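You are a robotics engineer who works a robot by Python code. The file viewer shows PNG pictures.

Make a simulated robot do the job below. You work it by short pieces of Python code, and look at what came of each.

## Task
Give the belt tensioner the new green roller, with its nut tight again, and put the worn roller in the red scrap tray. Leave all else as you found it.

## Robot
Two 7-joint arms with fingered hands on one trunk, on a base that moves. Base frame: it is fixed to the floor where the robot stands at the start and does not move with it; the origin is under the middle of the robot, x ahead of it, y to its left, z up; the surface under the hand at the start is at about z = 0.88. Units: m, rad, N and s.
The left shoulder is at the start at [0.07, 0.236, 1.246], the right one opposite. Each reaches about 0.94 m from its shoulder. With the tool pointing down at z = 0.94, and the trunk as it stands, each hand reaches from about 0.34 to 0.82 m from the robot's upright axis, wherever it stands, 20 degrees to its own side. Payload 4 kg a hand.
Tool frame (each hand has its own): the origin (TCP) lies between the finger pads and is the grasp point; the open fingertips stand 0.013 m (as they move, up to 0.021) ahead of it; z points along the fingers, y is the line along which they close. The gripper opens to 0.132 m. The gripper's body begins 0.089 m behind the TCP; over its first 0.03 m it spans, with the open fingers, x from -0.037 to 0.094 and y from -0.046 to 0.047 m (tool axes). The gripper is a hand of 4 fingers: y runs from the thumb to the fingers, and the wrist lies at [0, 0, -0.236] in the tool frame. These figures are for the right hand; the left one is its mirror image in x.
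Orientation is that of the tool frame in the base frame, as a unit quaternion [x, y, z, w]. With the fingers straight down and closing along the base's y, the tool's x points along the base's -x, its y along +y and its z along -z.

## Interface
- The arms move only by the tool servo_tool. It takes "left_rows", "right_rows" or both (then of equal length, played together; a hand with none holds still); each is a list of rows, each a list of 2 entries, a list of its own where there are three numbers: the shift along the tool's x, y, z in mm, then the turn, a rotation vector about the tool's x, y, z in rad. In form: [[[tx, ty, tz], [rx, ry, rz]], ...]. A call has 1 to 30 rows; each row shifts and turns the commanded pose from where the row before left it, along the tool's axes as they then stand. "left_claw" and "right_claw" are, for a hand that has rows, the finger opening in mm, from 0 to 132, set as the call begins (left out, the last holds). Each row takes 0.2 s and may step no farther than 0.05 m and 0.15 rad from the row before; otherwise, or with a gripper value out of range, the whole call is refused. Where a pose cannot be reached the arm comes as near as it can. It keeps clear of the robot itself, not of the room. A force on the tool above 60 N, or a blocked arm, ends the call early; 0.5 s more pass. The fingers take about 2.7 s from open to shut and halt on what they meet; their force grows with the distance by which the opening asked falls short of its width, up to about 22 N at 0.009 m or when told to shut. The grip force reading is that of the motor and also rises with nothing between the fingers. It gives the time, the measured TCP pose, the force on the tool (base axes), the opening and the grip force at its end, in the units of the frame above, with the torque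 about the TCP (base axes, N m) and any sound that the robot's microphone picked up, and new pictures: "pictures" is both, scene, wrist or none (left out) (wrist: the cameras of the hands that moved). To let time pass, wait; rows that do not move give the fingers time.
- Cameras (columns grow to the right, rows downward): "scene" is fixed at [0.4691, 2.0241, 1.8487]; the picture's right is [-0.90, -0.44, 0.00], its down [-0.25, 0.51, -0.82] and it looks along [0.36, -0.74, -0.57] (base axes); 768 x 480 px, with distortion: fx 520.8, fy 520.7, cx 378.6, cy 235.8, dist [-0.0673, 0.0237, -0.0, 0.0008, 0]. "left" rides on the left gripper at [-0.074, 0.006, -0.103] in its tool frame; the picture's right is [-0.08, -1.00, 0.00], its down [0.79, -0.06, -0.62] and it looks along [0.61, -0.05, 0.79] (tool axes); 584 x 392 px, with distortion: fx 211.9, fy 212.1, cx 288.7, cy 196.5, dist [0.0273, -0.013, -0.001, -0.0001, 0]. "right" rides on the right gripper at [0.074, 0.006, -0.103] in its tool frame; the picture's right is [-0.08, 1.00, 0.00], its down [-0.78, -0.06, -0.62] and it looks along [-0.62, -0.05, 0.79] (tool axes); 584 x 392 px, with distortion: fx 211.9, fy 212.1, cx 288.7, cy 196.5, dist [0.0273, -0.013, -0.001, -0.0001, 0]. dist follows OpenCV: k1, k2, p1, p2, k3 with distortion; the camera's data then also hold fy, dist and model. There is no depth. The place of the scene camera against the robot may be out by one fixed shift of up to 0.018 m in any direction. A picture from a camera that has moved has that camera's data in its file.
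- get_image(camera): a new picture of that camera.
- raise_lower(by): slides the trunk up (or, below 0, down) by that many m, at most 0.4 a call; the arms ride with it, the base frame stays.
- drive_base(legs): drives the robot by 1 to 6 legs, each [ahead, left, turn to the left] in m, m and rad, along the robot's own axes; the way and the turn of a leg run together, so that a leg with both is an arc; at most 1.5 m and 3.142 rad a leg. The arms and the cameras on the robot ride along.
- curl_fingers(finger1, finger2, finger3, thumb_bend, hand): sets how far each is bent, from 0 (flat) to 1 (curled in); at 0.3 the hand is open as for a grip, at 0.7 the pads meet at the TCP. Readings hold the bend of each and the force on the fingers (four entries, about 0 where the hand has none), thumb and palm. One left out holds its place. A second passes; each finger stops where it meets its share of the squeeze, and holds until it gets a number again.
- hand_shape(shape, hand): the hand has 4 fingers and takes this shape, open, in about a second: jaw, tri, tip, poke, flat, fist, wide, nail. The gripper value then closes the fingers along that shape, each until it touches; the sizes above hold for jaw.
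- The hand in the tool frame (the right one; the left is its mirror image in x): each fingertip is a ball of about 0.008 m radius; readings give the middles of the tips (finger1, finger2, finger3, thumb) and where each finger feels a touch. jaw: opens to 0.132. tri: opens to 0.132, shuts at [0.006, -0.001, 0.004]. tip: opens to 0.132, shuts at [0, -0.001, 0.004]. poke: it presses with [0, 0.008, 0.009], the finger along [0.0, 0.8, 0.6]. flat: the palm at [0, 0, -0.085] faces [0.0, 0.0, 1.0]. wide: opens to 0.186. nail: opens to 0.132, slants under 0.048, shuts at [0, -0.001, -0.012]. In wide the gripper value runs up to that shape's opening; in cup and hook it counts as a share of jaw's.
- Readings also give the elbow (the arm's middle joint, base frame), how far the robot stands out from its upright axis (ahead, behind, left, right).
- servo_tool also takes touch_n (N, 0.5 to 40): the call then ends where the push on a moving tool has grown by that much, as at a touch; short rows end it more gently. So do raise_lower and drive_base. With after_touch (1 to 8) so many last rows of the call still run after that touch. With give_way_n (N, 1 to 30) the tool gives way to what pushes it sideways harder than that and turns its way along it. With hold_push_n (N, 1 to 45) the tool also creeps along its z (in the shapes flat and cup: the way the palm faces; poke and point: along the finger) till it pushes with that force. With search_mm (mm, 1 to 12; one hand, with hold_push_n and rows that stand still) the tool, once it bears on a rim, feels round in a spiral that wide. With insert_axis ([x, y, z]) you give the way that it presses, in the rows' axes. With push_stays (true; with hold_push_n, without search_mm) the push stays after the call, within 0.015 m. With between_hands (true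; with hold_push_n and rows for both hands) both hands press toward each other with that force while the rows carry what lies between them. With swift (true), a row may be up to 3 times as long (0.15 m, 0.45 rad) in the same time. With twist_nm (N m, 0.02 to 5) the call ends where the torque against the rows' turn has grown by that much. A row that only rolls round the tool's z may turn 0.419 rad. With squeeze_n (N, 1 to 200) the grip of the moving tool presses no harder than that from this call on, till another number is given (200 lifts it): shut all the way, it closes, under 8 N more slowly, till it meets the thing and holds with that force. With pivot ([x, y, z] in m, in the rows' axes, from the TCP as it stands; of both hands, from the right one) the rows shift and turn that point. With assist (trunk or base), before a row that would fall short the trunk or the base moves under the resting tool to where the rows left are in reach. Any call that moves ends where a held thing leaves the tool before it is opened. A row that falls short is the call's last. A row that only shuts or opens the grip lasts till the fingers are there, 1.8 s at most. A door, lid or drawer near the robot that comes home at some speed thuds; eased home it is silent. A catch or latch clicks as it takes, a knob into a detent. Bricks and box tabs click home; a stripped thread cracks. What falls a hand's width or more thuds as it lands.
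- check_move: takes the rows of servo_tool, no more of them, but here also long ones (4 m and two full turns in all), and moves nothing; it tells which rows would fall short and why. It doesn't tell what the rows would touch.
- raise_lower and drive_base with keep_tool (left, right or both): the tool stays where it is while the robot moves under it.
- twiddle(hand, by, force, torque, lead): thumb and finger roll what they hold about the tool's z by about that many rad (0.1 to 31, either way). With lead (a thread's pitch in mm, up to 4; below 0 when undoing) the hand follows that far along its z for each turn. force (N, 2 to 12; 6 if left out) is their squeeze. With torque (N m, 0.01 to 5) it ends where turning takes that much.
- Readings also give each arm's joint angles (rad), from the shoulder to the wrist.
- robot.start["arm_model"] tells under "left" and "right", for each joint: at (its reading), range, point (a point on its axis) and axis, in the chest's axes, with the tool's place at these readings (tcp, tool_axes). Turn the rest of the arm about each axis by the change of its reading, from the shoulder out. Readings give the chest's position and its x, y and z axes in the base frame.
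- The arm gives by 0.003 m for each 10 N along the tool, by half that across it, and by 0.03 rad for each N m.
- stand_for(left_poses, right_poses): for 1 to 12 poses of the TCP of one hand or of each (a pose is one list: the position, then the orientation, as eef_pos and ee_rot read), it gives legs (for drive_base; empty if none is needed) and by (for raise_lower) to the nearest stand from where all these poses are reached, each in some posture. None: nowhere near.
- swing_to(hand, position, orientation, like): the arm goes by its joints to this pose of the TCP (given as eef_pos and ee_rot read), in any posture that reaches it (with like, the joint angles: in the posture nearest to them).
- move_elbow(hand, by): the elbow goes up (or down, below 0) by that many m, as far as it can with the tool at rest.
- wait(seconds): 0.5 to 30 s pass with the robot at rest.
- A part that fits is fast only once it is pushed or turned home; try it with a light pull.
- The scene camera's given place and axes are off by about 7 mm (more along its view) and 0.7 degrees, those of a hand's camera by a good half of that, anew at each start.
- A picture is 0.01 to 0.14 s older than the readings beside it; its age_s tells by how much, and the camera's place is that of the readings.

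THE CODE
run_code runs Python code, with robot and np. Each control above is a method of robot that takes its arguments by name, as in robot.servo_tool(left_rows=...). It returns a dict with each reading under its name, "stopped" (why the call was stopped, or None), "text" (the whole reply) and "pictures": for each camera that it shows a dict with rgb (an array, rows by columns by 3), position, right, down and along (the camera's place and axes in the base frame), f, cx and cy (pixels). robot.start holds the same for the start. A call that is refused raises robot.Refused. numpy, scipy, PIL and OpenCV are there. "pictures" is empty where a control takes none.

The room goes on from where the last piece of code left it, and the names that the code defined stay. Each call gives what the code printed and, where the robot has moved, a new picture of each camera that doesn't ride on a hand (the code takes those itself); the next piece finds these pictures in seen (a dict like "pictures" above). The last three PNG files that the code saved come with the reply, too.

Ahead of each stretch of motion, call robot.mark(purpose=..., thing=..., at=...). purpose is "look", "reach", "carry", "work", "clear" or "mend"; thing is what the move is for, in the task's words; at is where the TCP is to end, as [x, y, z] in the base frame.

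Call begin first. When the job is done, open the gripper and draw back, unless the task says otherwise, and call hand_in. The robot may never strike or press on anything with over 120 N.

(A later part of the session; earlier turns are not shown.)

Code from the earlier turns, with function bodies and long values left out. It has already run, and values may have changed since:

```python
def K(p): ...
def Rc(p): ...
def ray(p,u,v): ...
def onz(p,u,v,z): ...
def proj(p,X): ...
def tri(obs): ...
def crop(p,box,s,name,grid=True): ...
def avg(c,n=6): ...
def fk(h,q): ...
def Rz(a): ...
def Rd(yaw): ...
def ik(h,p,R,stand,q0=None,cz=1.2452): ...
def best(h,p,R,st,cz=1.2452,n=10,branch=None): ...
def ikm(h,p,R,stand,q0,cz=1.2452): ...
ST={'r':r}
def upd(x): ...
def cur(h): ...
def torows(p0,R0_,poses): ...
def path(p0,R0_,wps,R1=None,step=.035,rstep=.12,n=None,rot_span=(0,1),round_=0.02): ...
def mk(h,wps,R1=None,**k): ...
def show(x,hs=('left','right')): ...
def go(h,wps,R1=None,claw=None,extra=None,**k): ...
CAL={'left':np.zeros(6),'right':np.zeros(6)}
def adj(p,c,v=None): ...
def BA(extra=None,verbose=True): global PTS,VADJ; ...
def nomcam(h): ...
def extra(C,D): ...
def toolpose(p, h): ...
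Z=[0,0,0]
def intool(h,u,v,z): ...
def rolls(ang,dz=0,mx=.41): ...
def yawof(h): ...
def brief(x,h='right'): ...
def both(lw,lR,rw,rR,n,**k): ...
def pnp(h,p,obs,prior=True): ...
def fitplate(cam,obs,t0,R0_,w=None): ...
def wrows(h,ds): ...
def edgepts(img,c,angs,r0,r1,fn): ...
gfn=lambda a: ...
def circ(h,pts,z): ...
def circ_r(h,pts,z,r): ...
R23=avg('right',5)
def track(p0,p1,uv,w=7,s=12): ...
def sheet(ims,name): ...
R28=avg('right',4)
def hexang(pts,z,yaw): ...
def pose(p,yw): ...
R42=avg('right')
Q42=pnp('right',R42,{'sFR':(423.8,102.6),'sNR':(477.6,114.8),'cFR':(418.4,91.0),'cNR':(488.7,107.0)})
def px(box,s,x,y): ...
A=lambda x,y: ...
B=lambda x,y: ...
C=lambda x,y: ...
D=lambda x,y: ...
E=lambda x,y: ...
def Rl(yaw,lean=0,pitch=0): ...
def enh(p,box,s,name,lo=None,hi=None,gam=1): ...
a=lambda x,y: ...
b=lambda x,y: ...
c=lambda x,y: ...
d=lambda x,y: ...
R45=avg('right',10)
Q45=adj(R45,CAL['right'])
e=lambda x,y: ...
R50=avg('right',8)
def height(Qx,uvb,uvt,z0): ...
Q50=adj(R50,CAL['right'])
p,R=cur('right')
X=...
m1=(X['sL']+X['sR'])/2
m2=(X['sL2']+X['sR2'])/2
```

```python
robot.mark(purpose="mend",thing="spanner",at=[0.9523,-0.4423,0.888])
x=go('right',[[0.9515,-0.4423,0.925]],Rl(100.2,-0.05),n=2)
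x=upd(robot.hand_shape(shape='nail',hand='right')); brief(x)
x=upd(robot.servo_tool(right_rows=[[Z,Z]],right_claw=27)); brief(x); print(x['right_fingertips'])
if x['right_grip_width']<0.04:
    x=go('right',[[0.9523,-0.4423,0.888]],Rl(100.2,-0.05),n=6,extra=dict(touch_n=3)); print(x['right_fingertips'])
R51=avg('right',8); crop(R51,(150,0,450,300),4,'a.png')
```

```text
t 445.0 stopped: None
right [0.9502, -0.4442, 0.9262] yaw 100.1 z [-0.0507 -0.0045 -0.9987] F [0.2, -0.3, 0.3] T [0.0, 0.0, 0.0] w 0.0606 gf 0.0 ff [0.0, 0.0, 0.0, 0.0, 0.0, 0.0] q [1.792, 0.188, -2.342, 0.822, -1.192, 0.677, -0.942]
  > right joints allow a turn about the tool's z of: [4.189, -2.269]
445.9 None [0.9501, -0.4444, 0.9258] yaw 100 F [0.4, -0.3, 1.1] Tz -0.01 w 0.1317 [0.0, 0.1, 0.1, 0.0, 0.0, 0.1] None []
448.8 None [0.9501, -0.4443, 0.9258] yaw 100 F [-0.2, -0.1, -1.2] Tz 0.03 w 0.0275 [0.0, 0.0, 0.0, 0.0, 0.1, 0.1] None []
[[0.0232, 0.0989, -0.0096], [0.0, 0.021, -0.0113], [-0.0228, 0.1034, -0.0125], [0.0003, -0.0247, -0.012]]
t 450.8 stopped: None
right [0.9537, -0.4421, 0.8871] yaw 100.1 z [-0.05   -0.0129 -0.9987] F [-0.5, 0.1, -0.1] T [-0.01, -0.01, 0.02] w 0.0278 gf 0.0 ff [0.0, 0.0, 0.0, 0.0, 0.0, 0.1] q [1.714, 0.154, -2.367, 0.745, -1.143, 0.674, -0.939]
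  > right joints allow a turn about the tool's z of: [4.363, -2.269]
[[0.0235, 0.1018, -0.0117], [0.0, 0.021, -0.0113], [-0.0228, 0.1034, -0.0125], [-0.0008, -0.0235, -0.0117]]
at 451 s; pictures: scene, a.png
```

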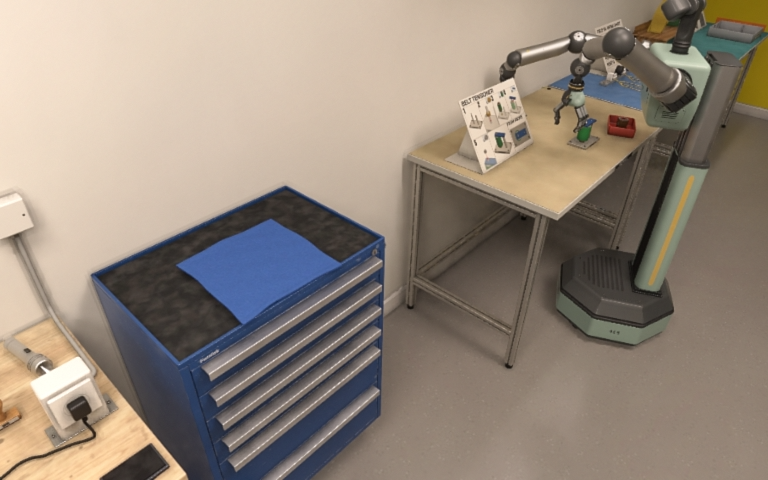

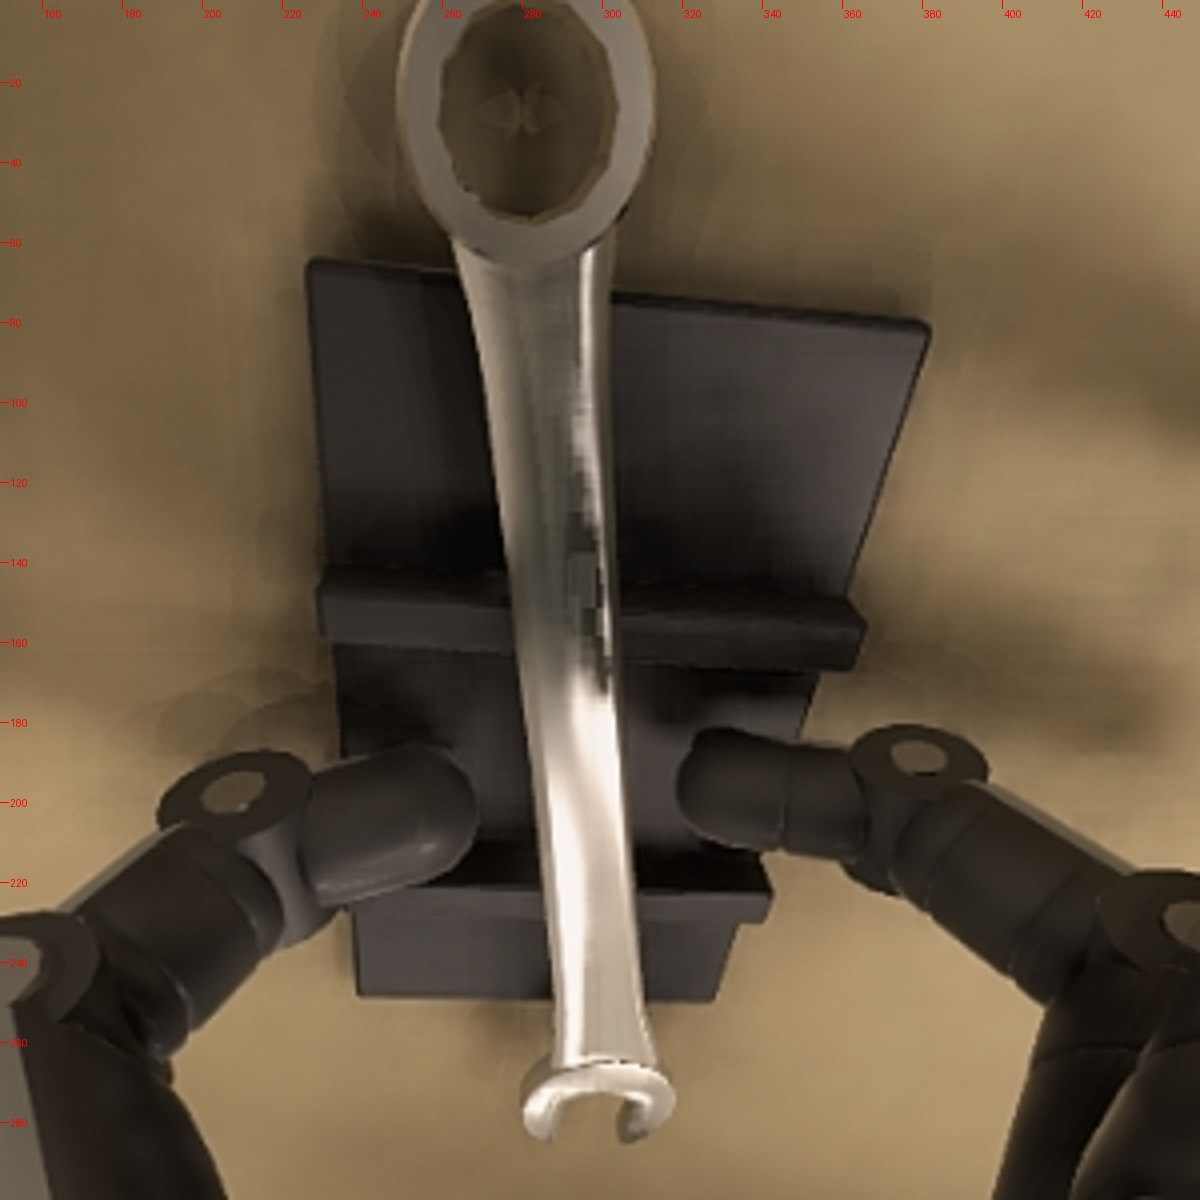

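```python
robot.mark(purpose="reach",thing="spanner",at=[0.953,-0.4423,0.887])
x=upd(robot.servo_tool(right_rows=[[Z,Z]],right_claw=0,squeeze_n=7)); brief(x); print(x['right_fingertips'],x['right_bend'],x['right_torque'])
R52=avg('right',8); crop(R52,(150,0,450,300),4,'a.png')
```

```text
452.5 None [0.9537, -0.4416, 0.8872] yaw 100 F [-0.1, 0.0, 0.4] Tz -0.01 w 0.0084 [0.0, 5.2, 0.0, 0.0, 5.7, 0.0] [None, [0.0, 0.0052, -0.0104], None, [-0.0005, -0.0095, -0.0117]] []
[[0.023, 0.0915, -0.0039], [0.0004, 0.0104, -0.0115], [-0.0227, 0.0935, -0.0042], [0.0, -0.0158, -0.0127]] [0.12, 0.73, 0.11, 0.56] [0.0, 0.0, -0.01]
at 452 s; pictures: scene, a.png
```

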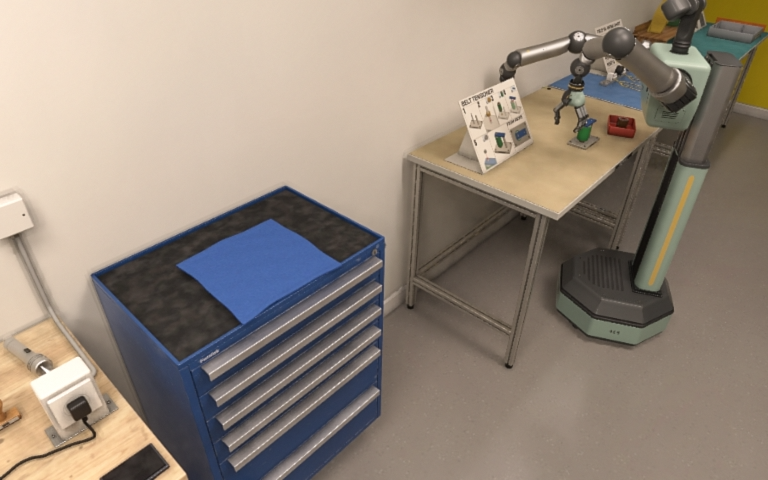

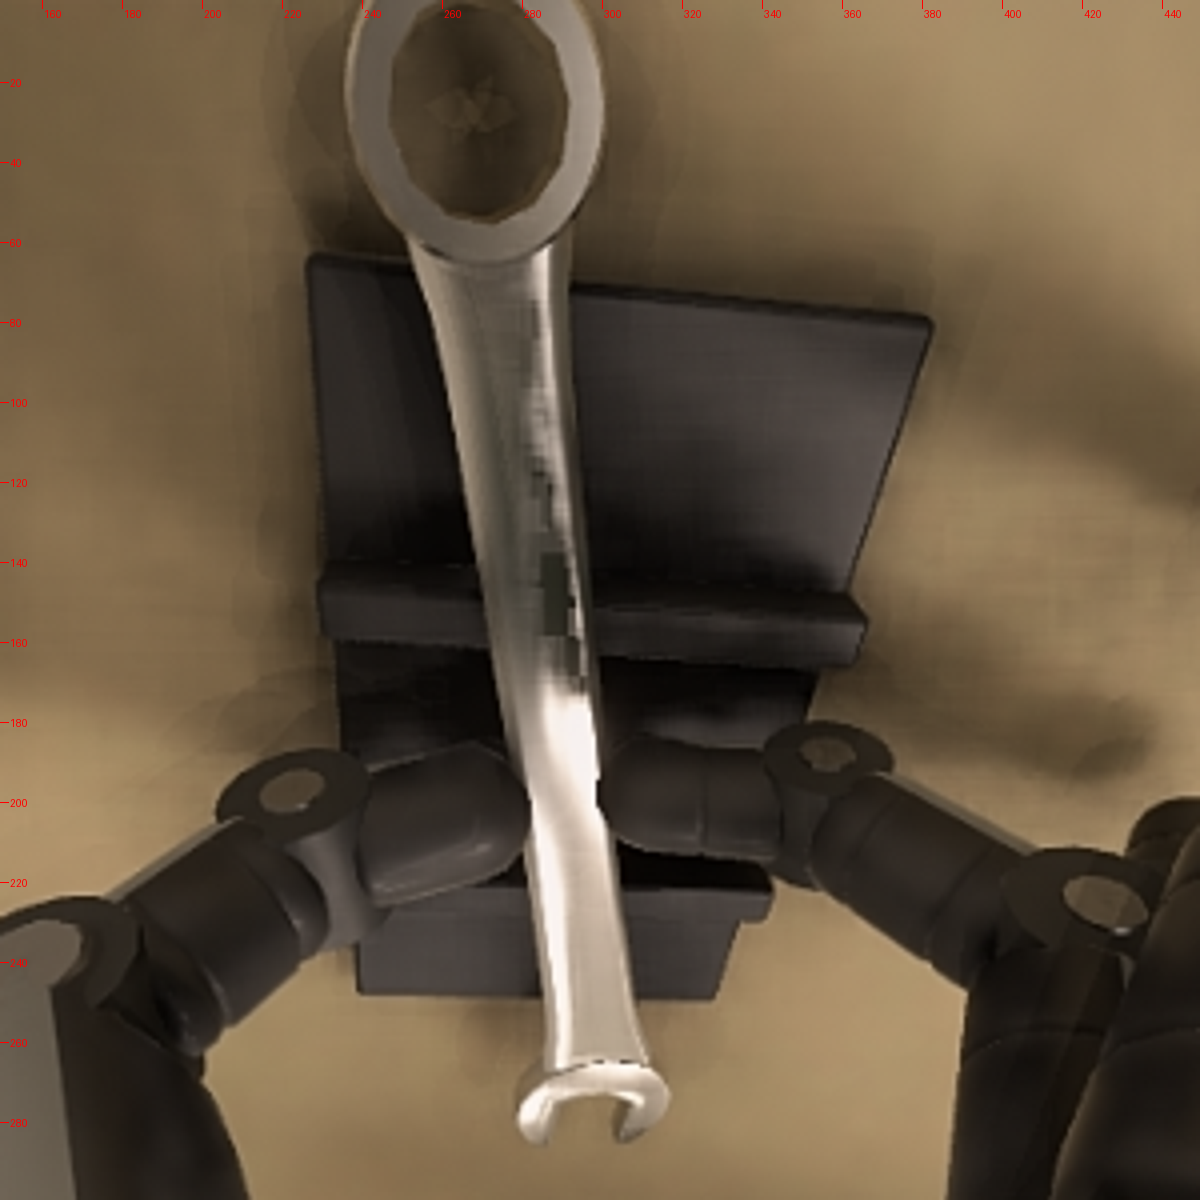

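```python
robot.mark(purpose="carry",thing="spanner",at=[0.953,-0.442,0.902])
x=upd(robot.servo_tool(right_rows=wrows('right',[[0,0,2],[0,0,3],[0,0,4],[0,0,5]]))); brief(x); print(x['right_fingertips'],x['right_bend'],x['right_torque'])
R53=avg('right',8); crop(R53,(150,0,450,300),4,'a.png')
```

```text
453.7 None [0.9533, -0.4427, 0.9008] yaw 100 F [-0.7, -1.0, -1.0] Tz -0.03 w 0.0072 [0.0, 5.2, 0.0, 0.0, 4.6, 0.0] [None, [-0.0023, 0.005, -0.0041], None, [0.0002, -0.0081, -0.0098]] []
[[0.0235, 0.0791, 0.0043], [0.0004, 0.0104, -0.0115], [-0.0229, 0.082, 0.0021], [0.0, -0.0147, -0.0137]] [0.25, 0.74, 0.22, 0.9] [0.02, 0.01, -0.03]
at 454 s; pictures: scene, a.png
```

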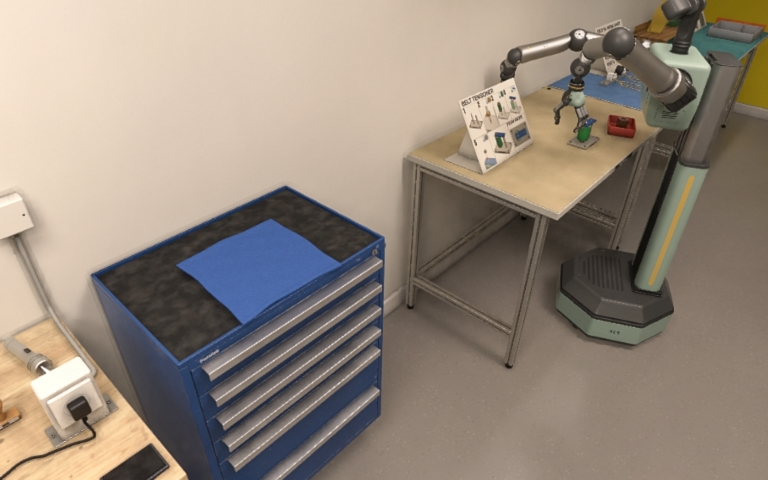

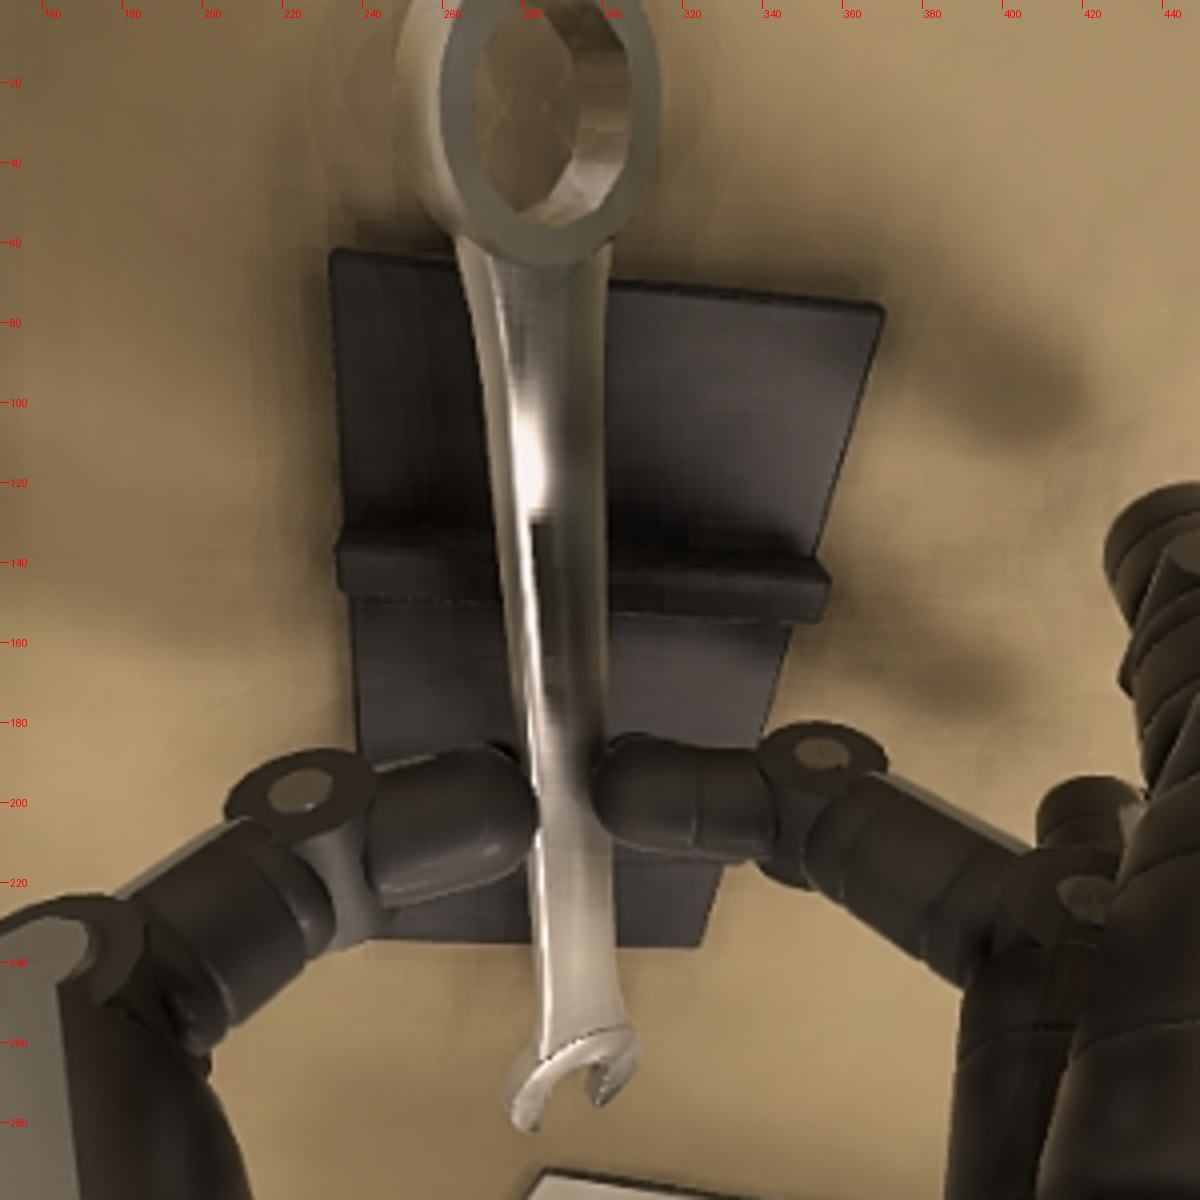

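```python
x=upd(robot.servo_tool(right_rows=[[Z,Z]]*6,squeeze_n=11)); brief(x); print(x['right_fingertips'],x['right_bend'],x['right_torque'])
R54=avg('right',8); crop(R54,(150,0,450,300),4,'a.png')
```

```text
455.0 None [0.9535, -0.4425, 0.9006] yaw 100 F [-0.7, 0.0, -0.5] Tz -0.01 w 0.005 [0.0, 10.5, 0.0, 0.0, 8.8, 0.0] [None, [-0.001, 0.0045, -0.0042], None, [0.0002, -0.0067, -0.0095]] []
[[0.0235, 0.0791, 0.0043], [-0.0001, 0.0102, -0.0106], [-0.0229, 0.082, 0.0021], [0.0003, -0.0147, -0.0133]] [0.25, 0.73, 0.22, 0.9] [-0.01, -0.01, -0.01]
at 455 s; pictures: scene, a.png
```

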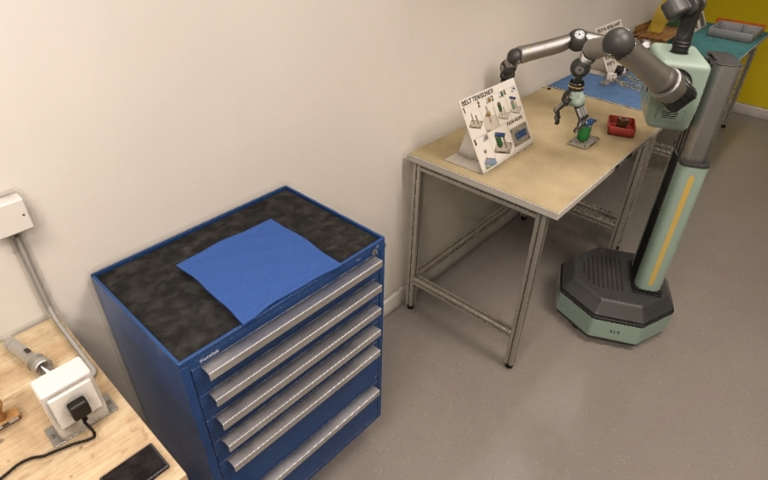

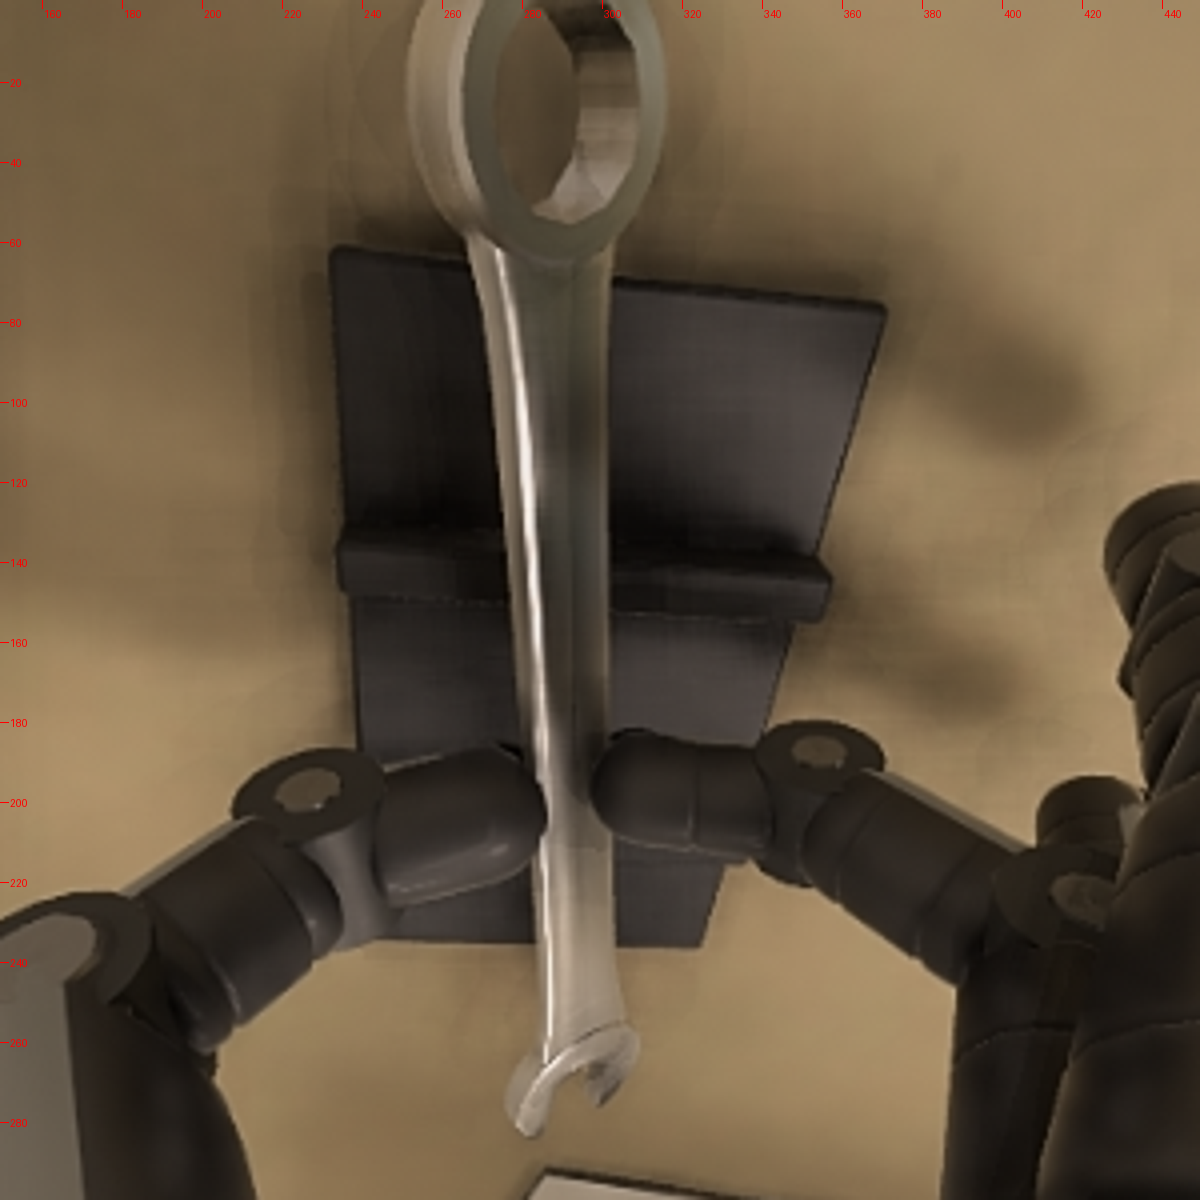

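```python
robot.mark(purpose="mend",thing="spanner",at=[0.9535,-0.4425,0.8897])
x=upd(robot.servo_tool(right_rows=wrows('right',[[0,0,-4],[0,0,-3],[0,0,-2],[0,0,-1.3]])+[[Z,Z]],squeeze_n=4)); brief(x); print(x['right_fingertips'],x['right_bend'],x['right_torque'])
R55=avg('right',4); crop(R55,(150,0,450,300),3,'a.png')
```

```text
456.5 None [0.9541, -0.4417, 0.8917] yaw 100 F [0.9, -0.7, 1.7] Tz -0.04 w 0.0057 [0.0, 4.6, 0.1, 0.1, 4.8, 0.0] [None, [0.0005, 0.0036, -0.0041], None, [0.0008, -0.0082, -0.0096]] []
[[0.0227, 0.0836, 0.0005], [-0.0006, 0.0091, -0.0109], [-0.0225, 0.0849, 0.0006], [0.0002, -0.015, -0.0122]] [0.2, 0.74, 0.2, 0.56] [0.0, 0.02, -0.04]
at 456 s; pictures: scene, a.png
```

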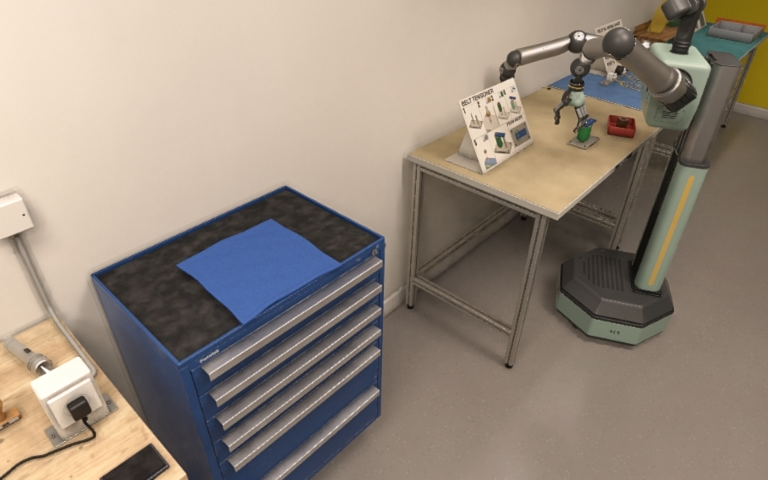

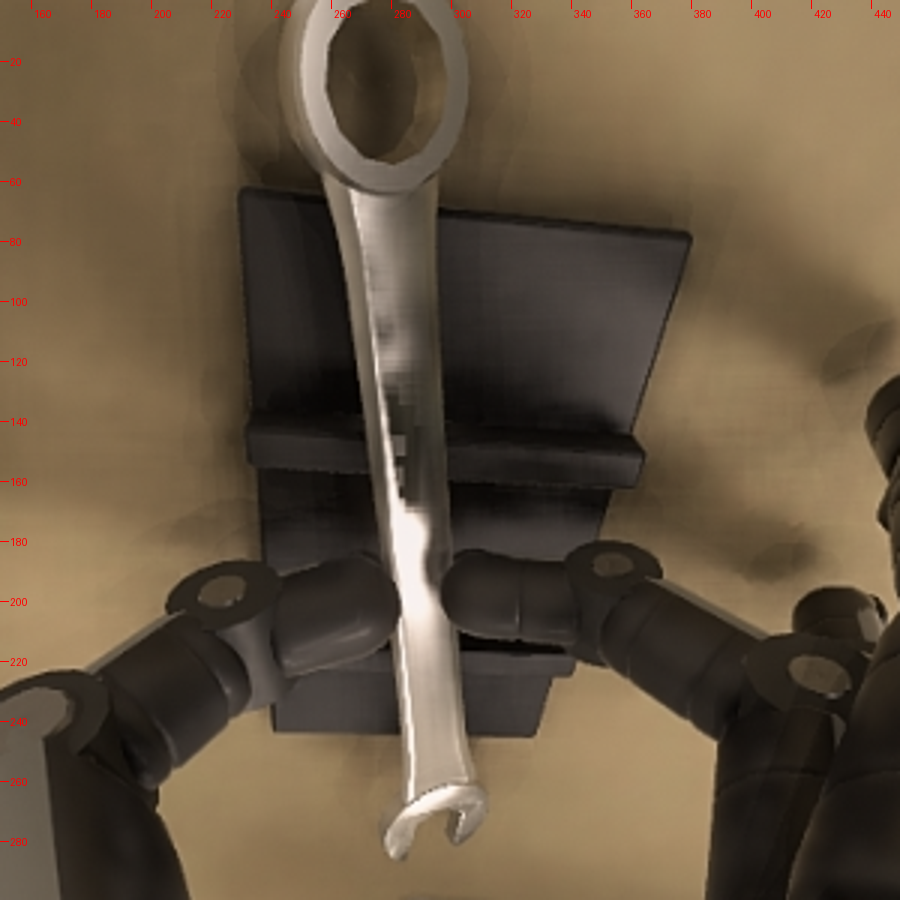

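```python
x=upd(robot.servo_tool(right_rows=[[Z,Z]],right_claw=21)); brief(x)
p,R=cur('right')
x=upd(robot.servo_tool(right_rows=wrows('right',[[0,0,(0.888-p[2])*1000]]))); brief(x); print(x['right_fingertips'])
R56=avg('right',8); crop(R56,(150,0,450,300),4,'a.png')
```

```text
458.0 None [0.9541, -0.4417, 0.8913] yaw 100 F [0.5, 0.3, 0.1] Tz 0.0 w 0.0208 [0.0, 0.0, 0.0, 0.1, 0.1, 0.0] None []
458.7 None [0.9529, -0.4405, 0.8886] yaw 100 F [-0.8, 0.5, 0.1] Tz 0.02 w 0.0208 [0.0, 0.0, 0.0, 0.1, 0.0, 0.0] None []
[[0.0227, 0.1022, -0.012], [-0.0003, 0.0176, -0.0099], [-0.023, 0.1028, -0.0124], [-0.0004, -0.0194, -0.0128]]
at 459 s; pictures: scene, a.png
```

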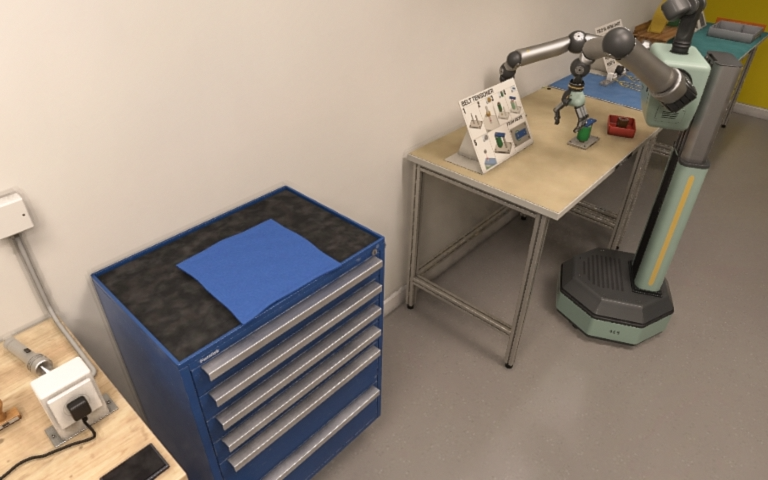

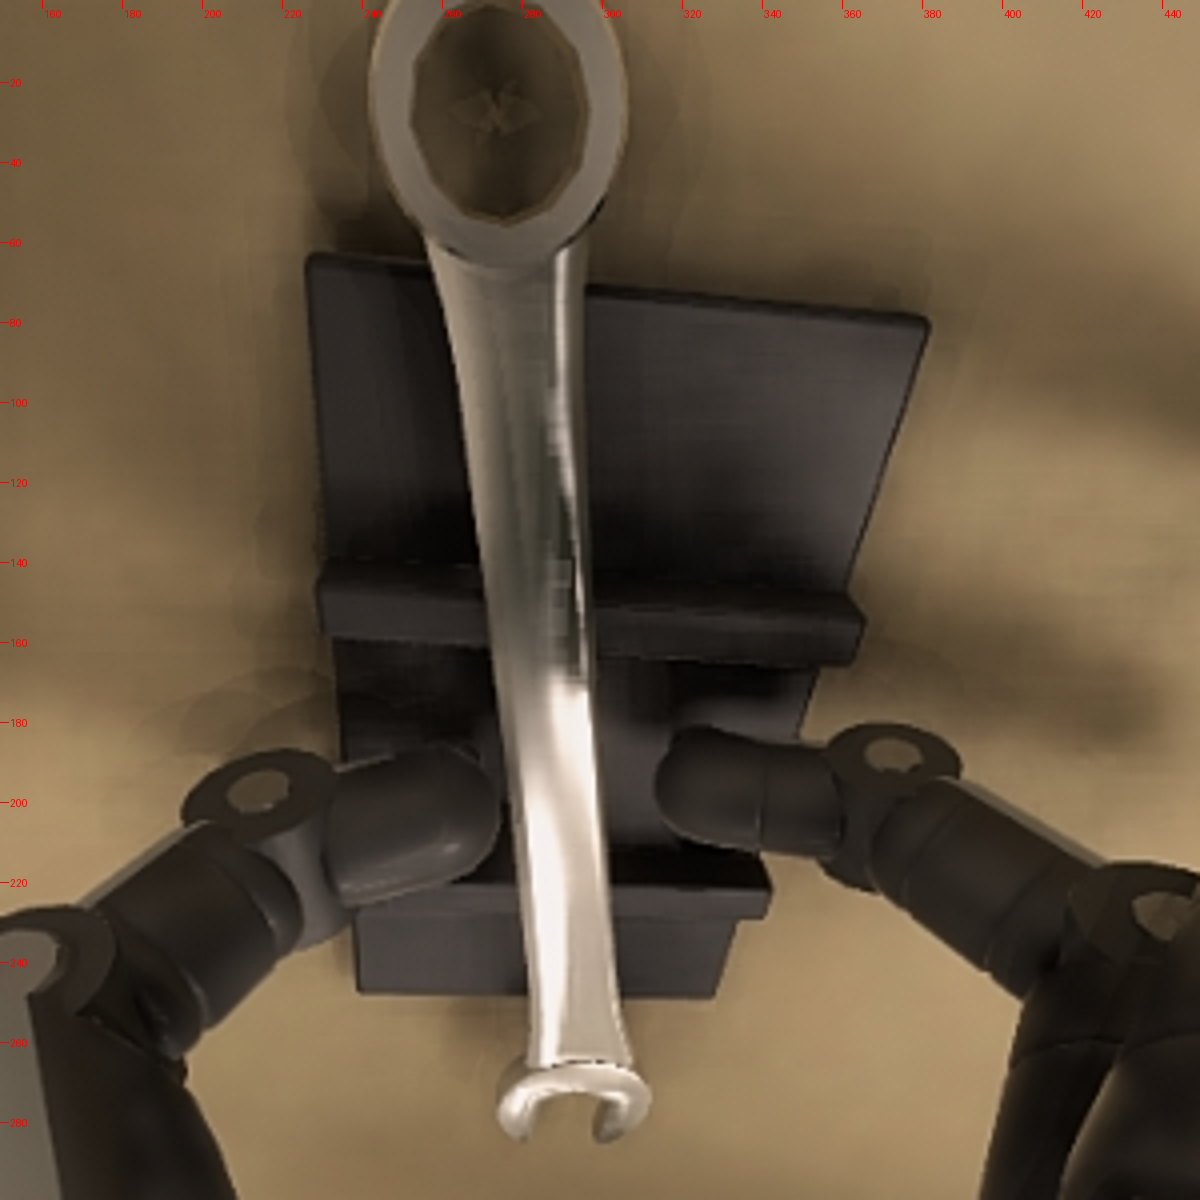

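```python
robot.mark(purpose="reach",thing="spanner",at=[0.953,-0.4415,0.888])
x=upd(robot.servo_tool(right_rows=[[Z,Z]],right_claw=0,squeeze_n=15)); brief(x); print(x['right_fingertips'],x['right_bend'],x['right_torque'])
R57=avg('right',8); crop(R57,(150,0,450,300),4,'a.png'); enh(R57,(250,165,335,230),12,'b.png',0,200,.7)
```

```text
460.2 None [0.953, -0.4415, 0.8903] yaw 100 F [1.1, -0.8, 3.9] Tz 0.05 w 0.0077 [0.1, 8.4, 0.0, 0.0, 6.4, 0.0] [None, [0.0003, 0.0049, -0.0072], None, [-0.0003, -0.007, -0.0111]] []
[[0.0225, 0.0926, -0.0026], [-0.0002, 0.0104, -0.0111], [-0.0229, 0.0914, -0.0027], [-0.0004, -0.0138, -0.014]] [0.12, 0.74, 0.13, 0.91] [0.01, 0.0, 0.05]
at 460 s; pictures: scene, a.png, b.png
```

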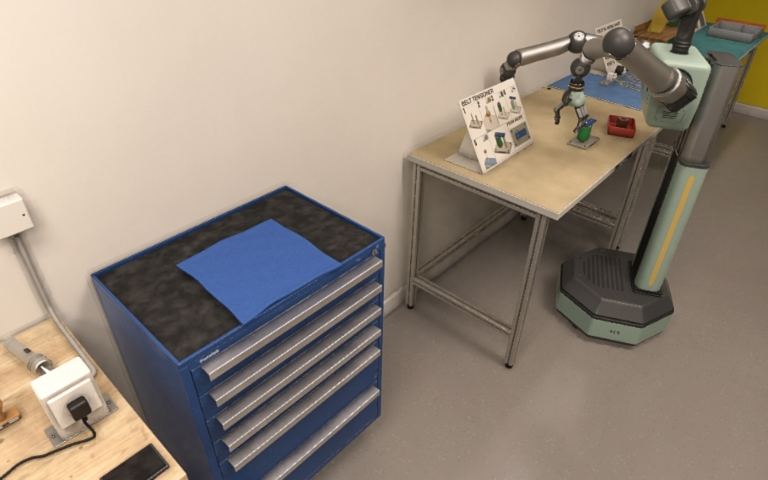

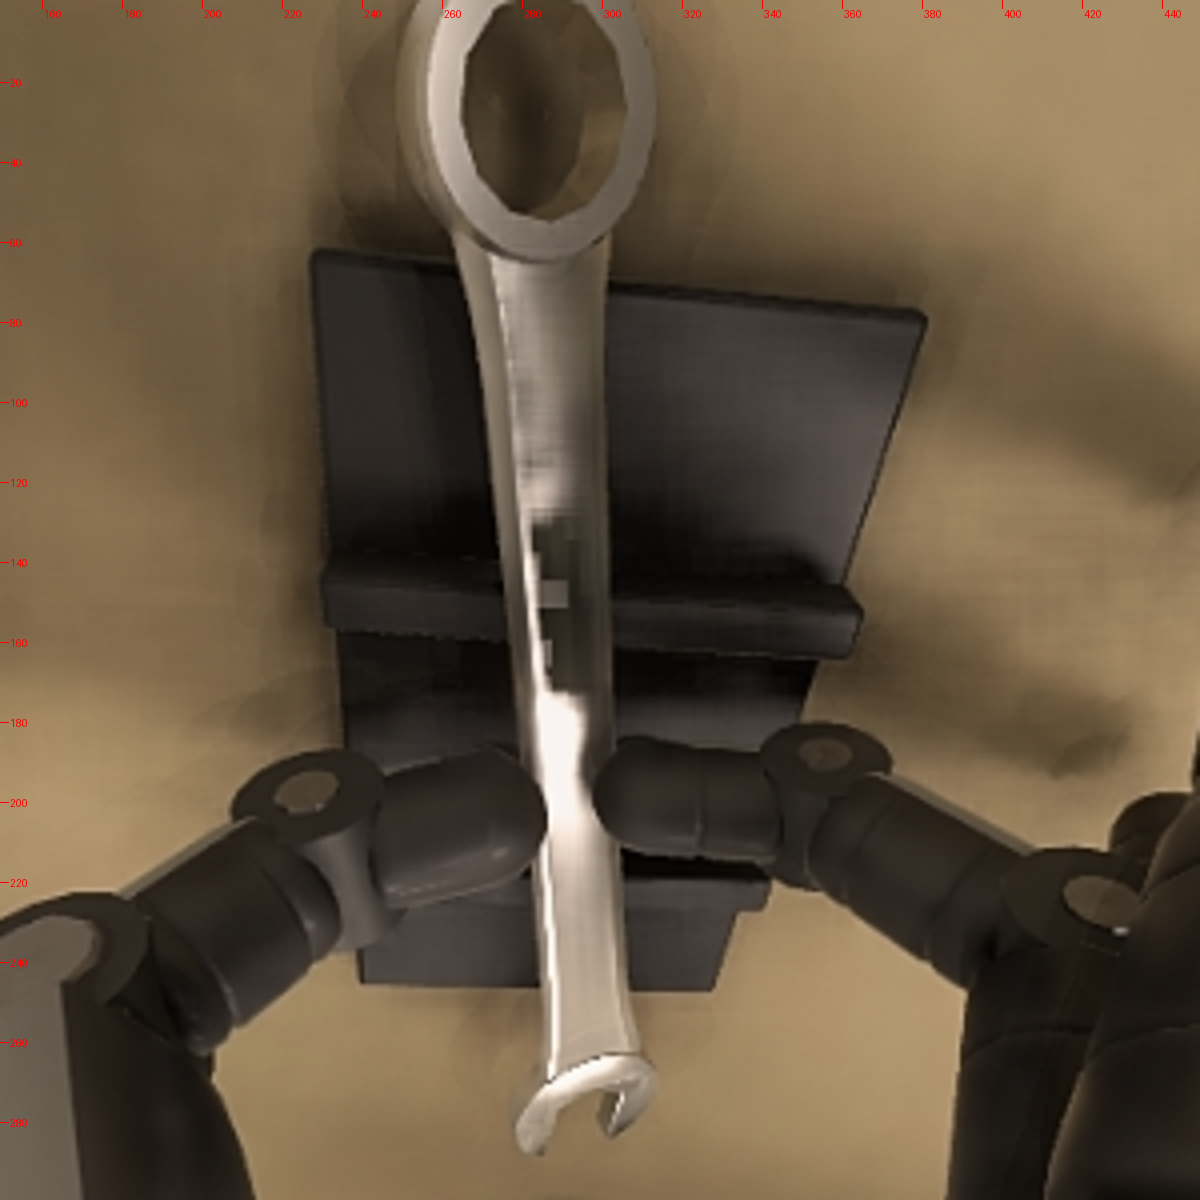

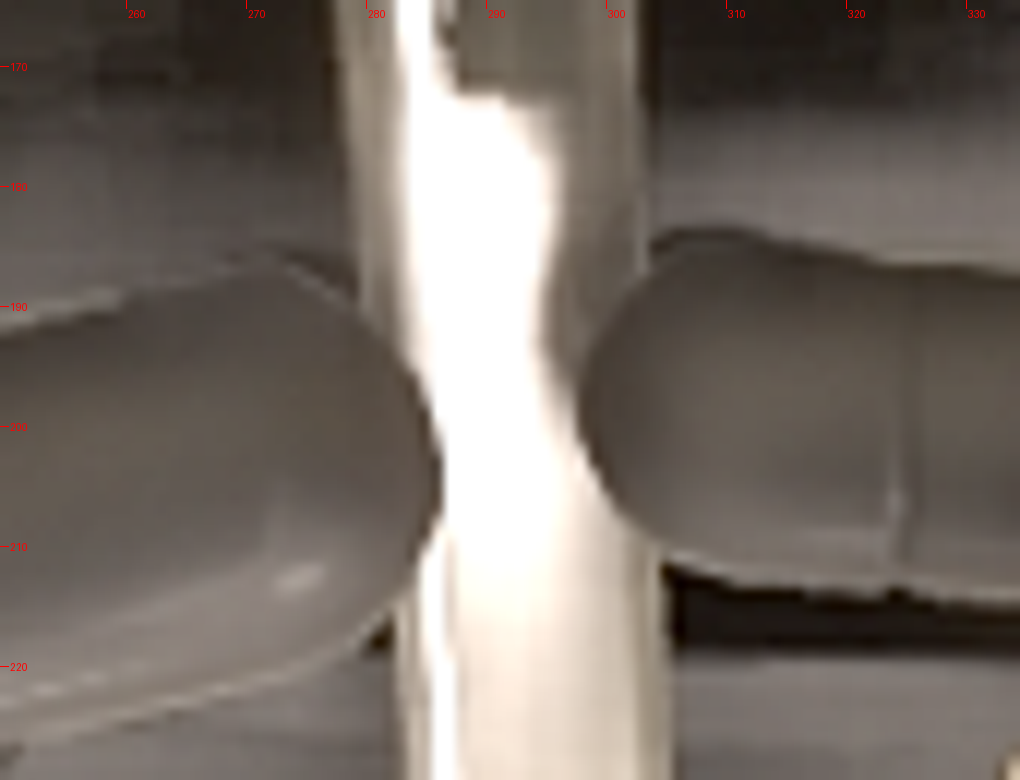

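```python
robot.mark(purpose="carry",thing="spanner",at=[0.953,-0.4415,0.905])
x=upd(robot.servo_tool(right_rows=wrows('right',[[0,0,2],[0,0,3],[0,0,4],[0,0,5]])+[[Z,Z]]*2,squeeze_n=11)); brief(x); print(x['right_fingertips'],x['right_bend'],x['right_torque'])
R58=avg('right',8); crop(R58,(150,0,450,300),4,'a.png'); enh(R58,(250,165,335,230),12,'b.png',0,200,.7)
```

```text
461.5 None [0.954, -0.442, 0.9025] yaw 100 F [0.2, 0.1, -0.9] Tz 0.0 w 0.007 [0.1, 7.3, 0.1, 0.1, 2.6, 0.0] [None, [-0.0004, 0.0042, -0.0044], None, [0.0003, -0.0067, -0.0106]] []
[[0.0229, 0.0916, -0.0049], [-0.0002, 0.0104, -0.0111], [-0.0231, 0.0918, -0.0042], [-0.0008, -0.0138, -0.0131]] [0.13, 0.73, 0.12, 0.9] [-0.01, -0.03, 0.0]
at 462 s; pictures: scene, a.png, b.png
```

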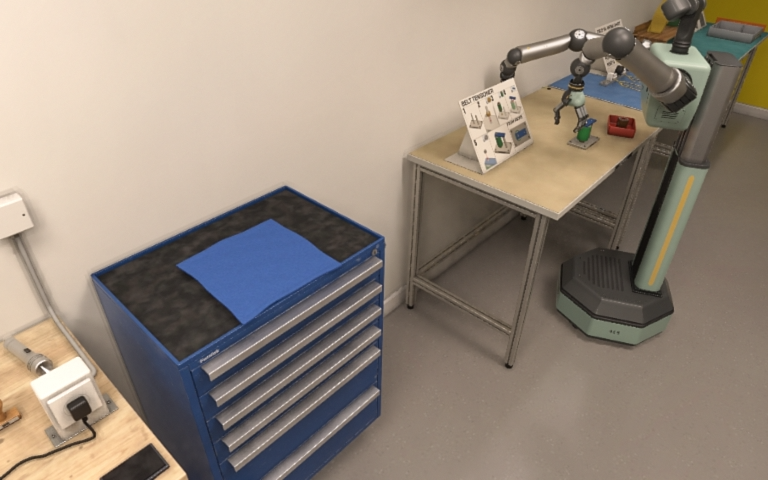

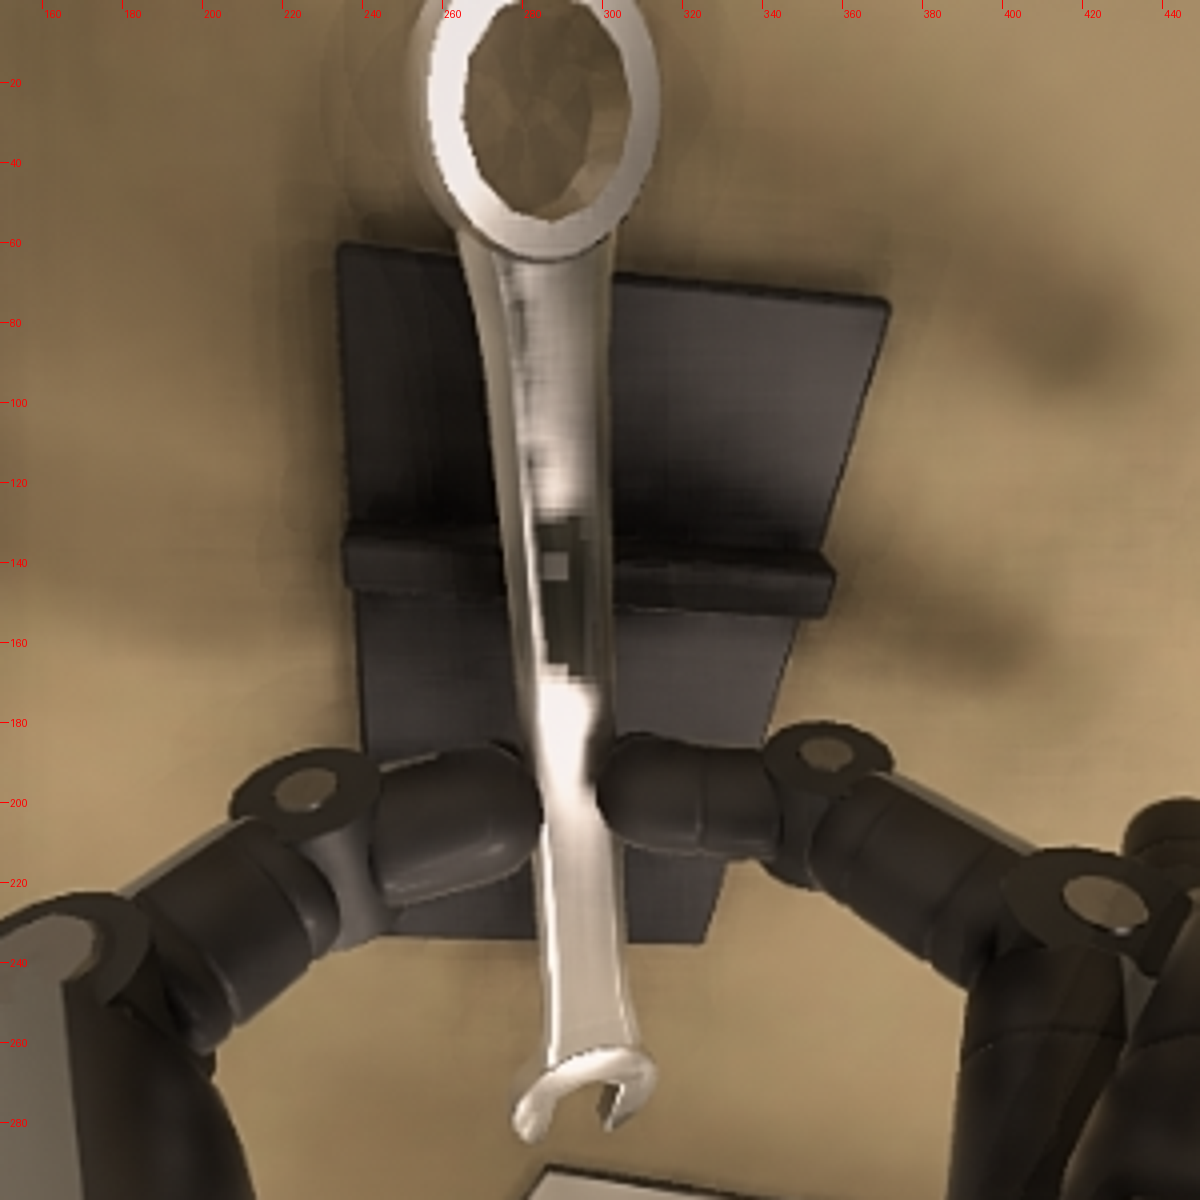

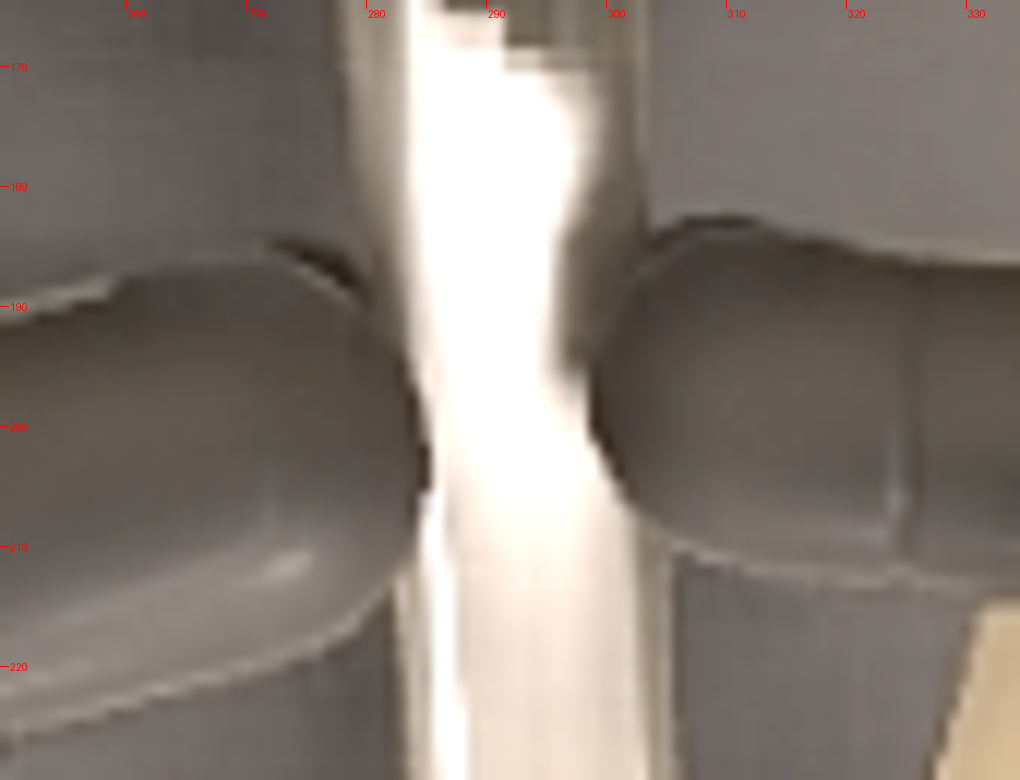

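```python
print(ST['r']['right_gripper_force'])
x=upd(robot.servo_tool(right_rows=[[Z,Z]]*6,squeeze_n=18)); brief(x); print(x['right_fingertips'],x['right_bend'],x['right_torque'],x['right_gripper_force'])
R59=avg('right',8); crop(R59,(150,0,450,300),4,'a.png'); enh(R59,(250,165,335,230),12,'b.png',0,200,.7)
```

```text
4.5
462.8 None [0.9539, -0.4419, 0.9024] yaw 100 F [0.4, 0.3, -0.5] Tz 0.0 w 0.007 [0.0, 7.4, 0.1, 0.1, 2.6, 0.0] [None, [-0.0009, 0.0053, -0.0058], None, [-0.0001, -0.007, -0.0092]] []
[[0.0229, 0.0932, -0.0047], [-0.0002, 0.0104, -0.0111], [-0.0231, 0.0943, -0.0052], [-0.0008, -0.0138, -0.0131]] [0.11, 0.73, 0.11, 0.9] [0.0, 0.04, 0.0] 5.2
at 463 s; pictures: scene, a.png, b.png
```

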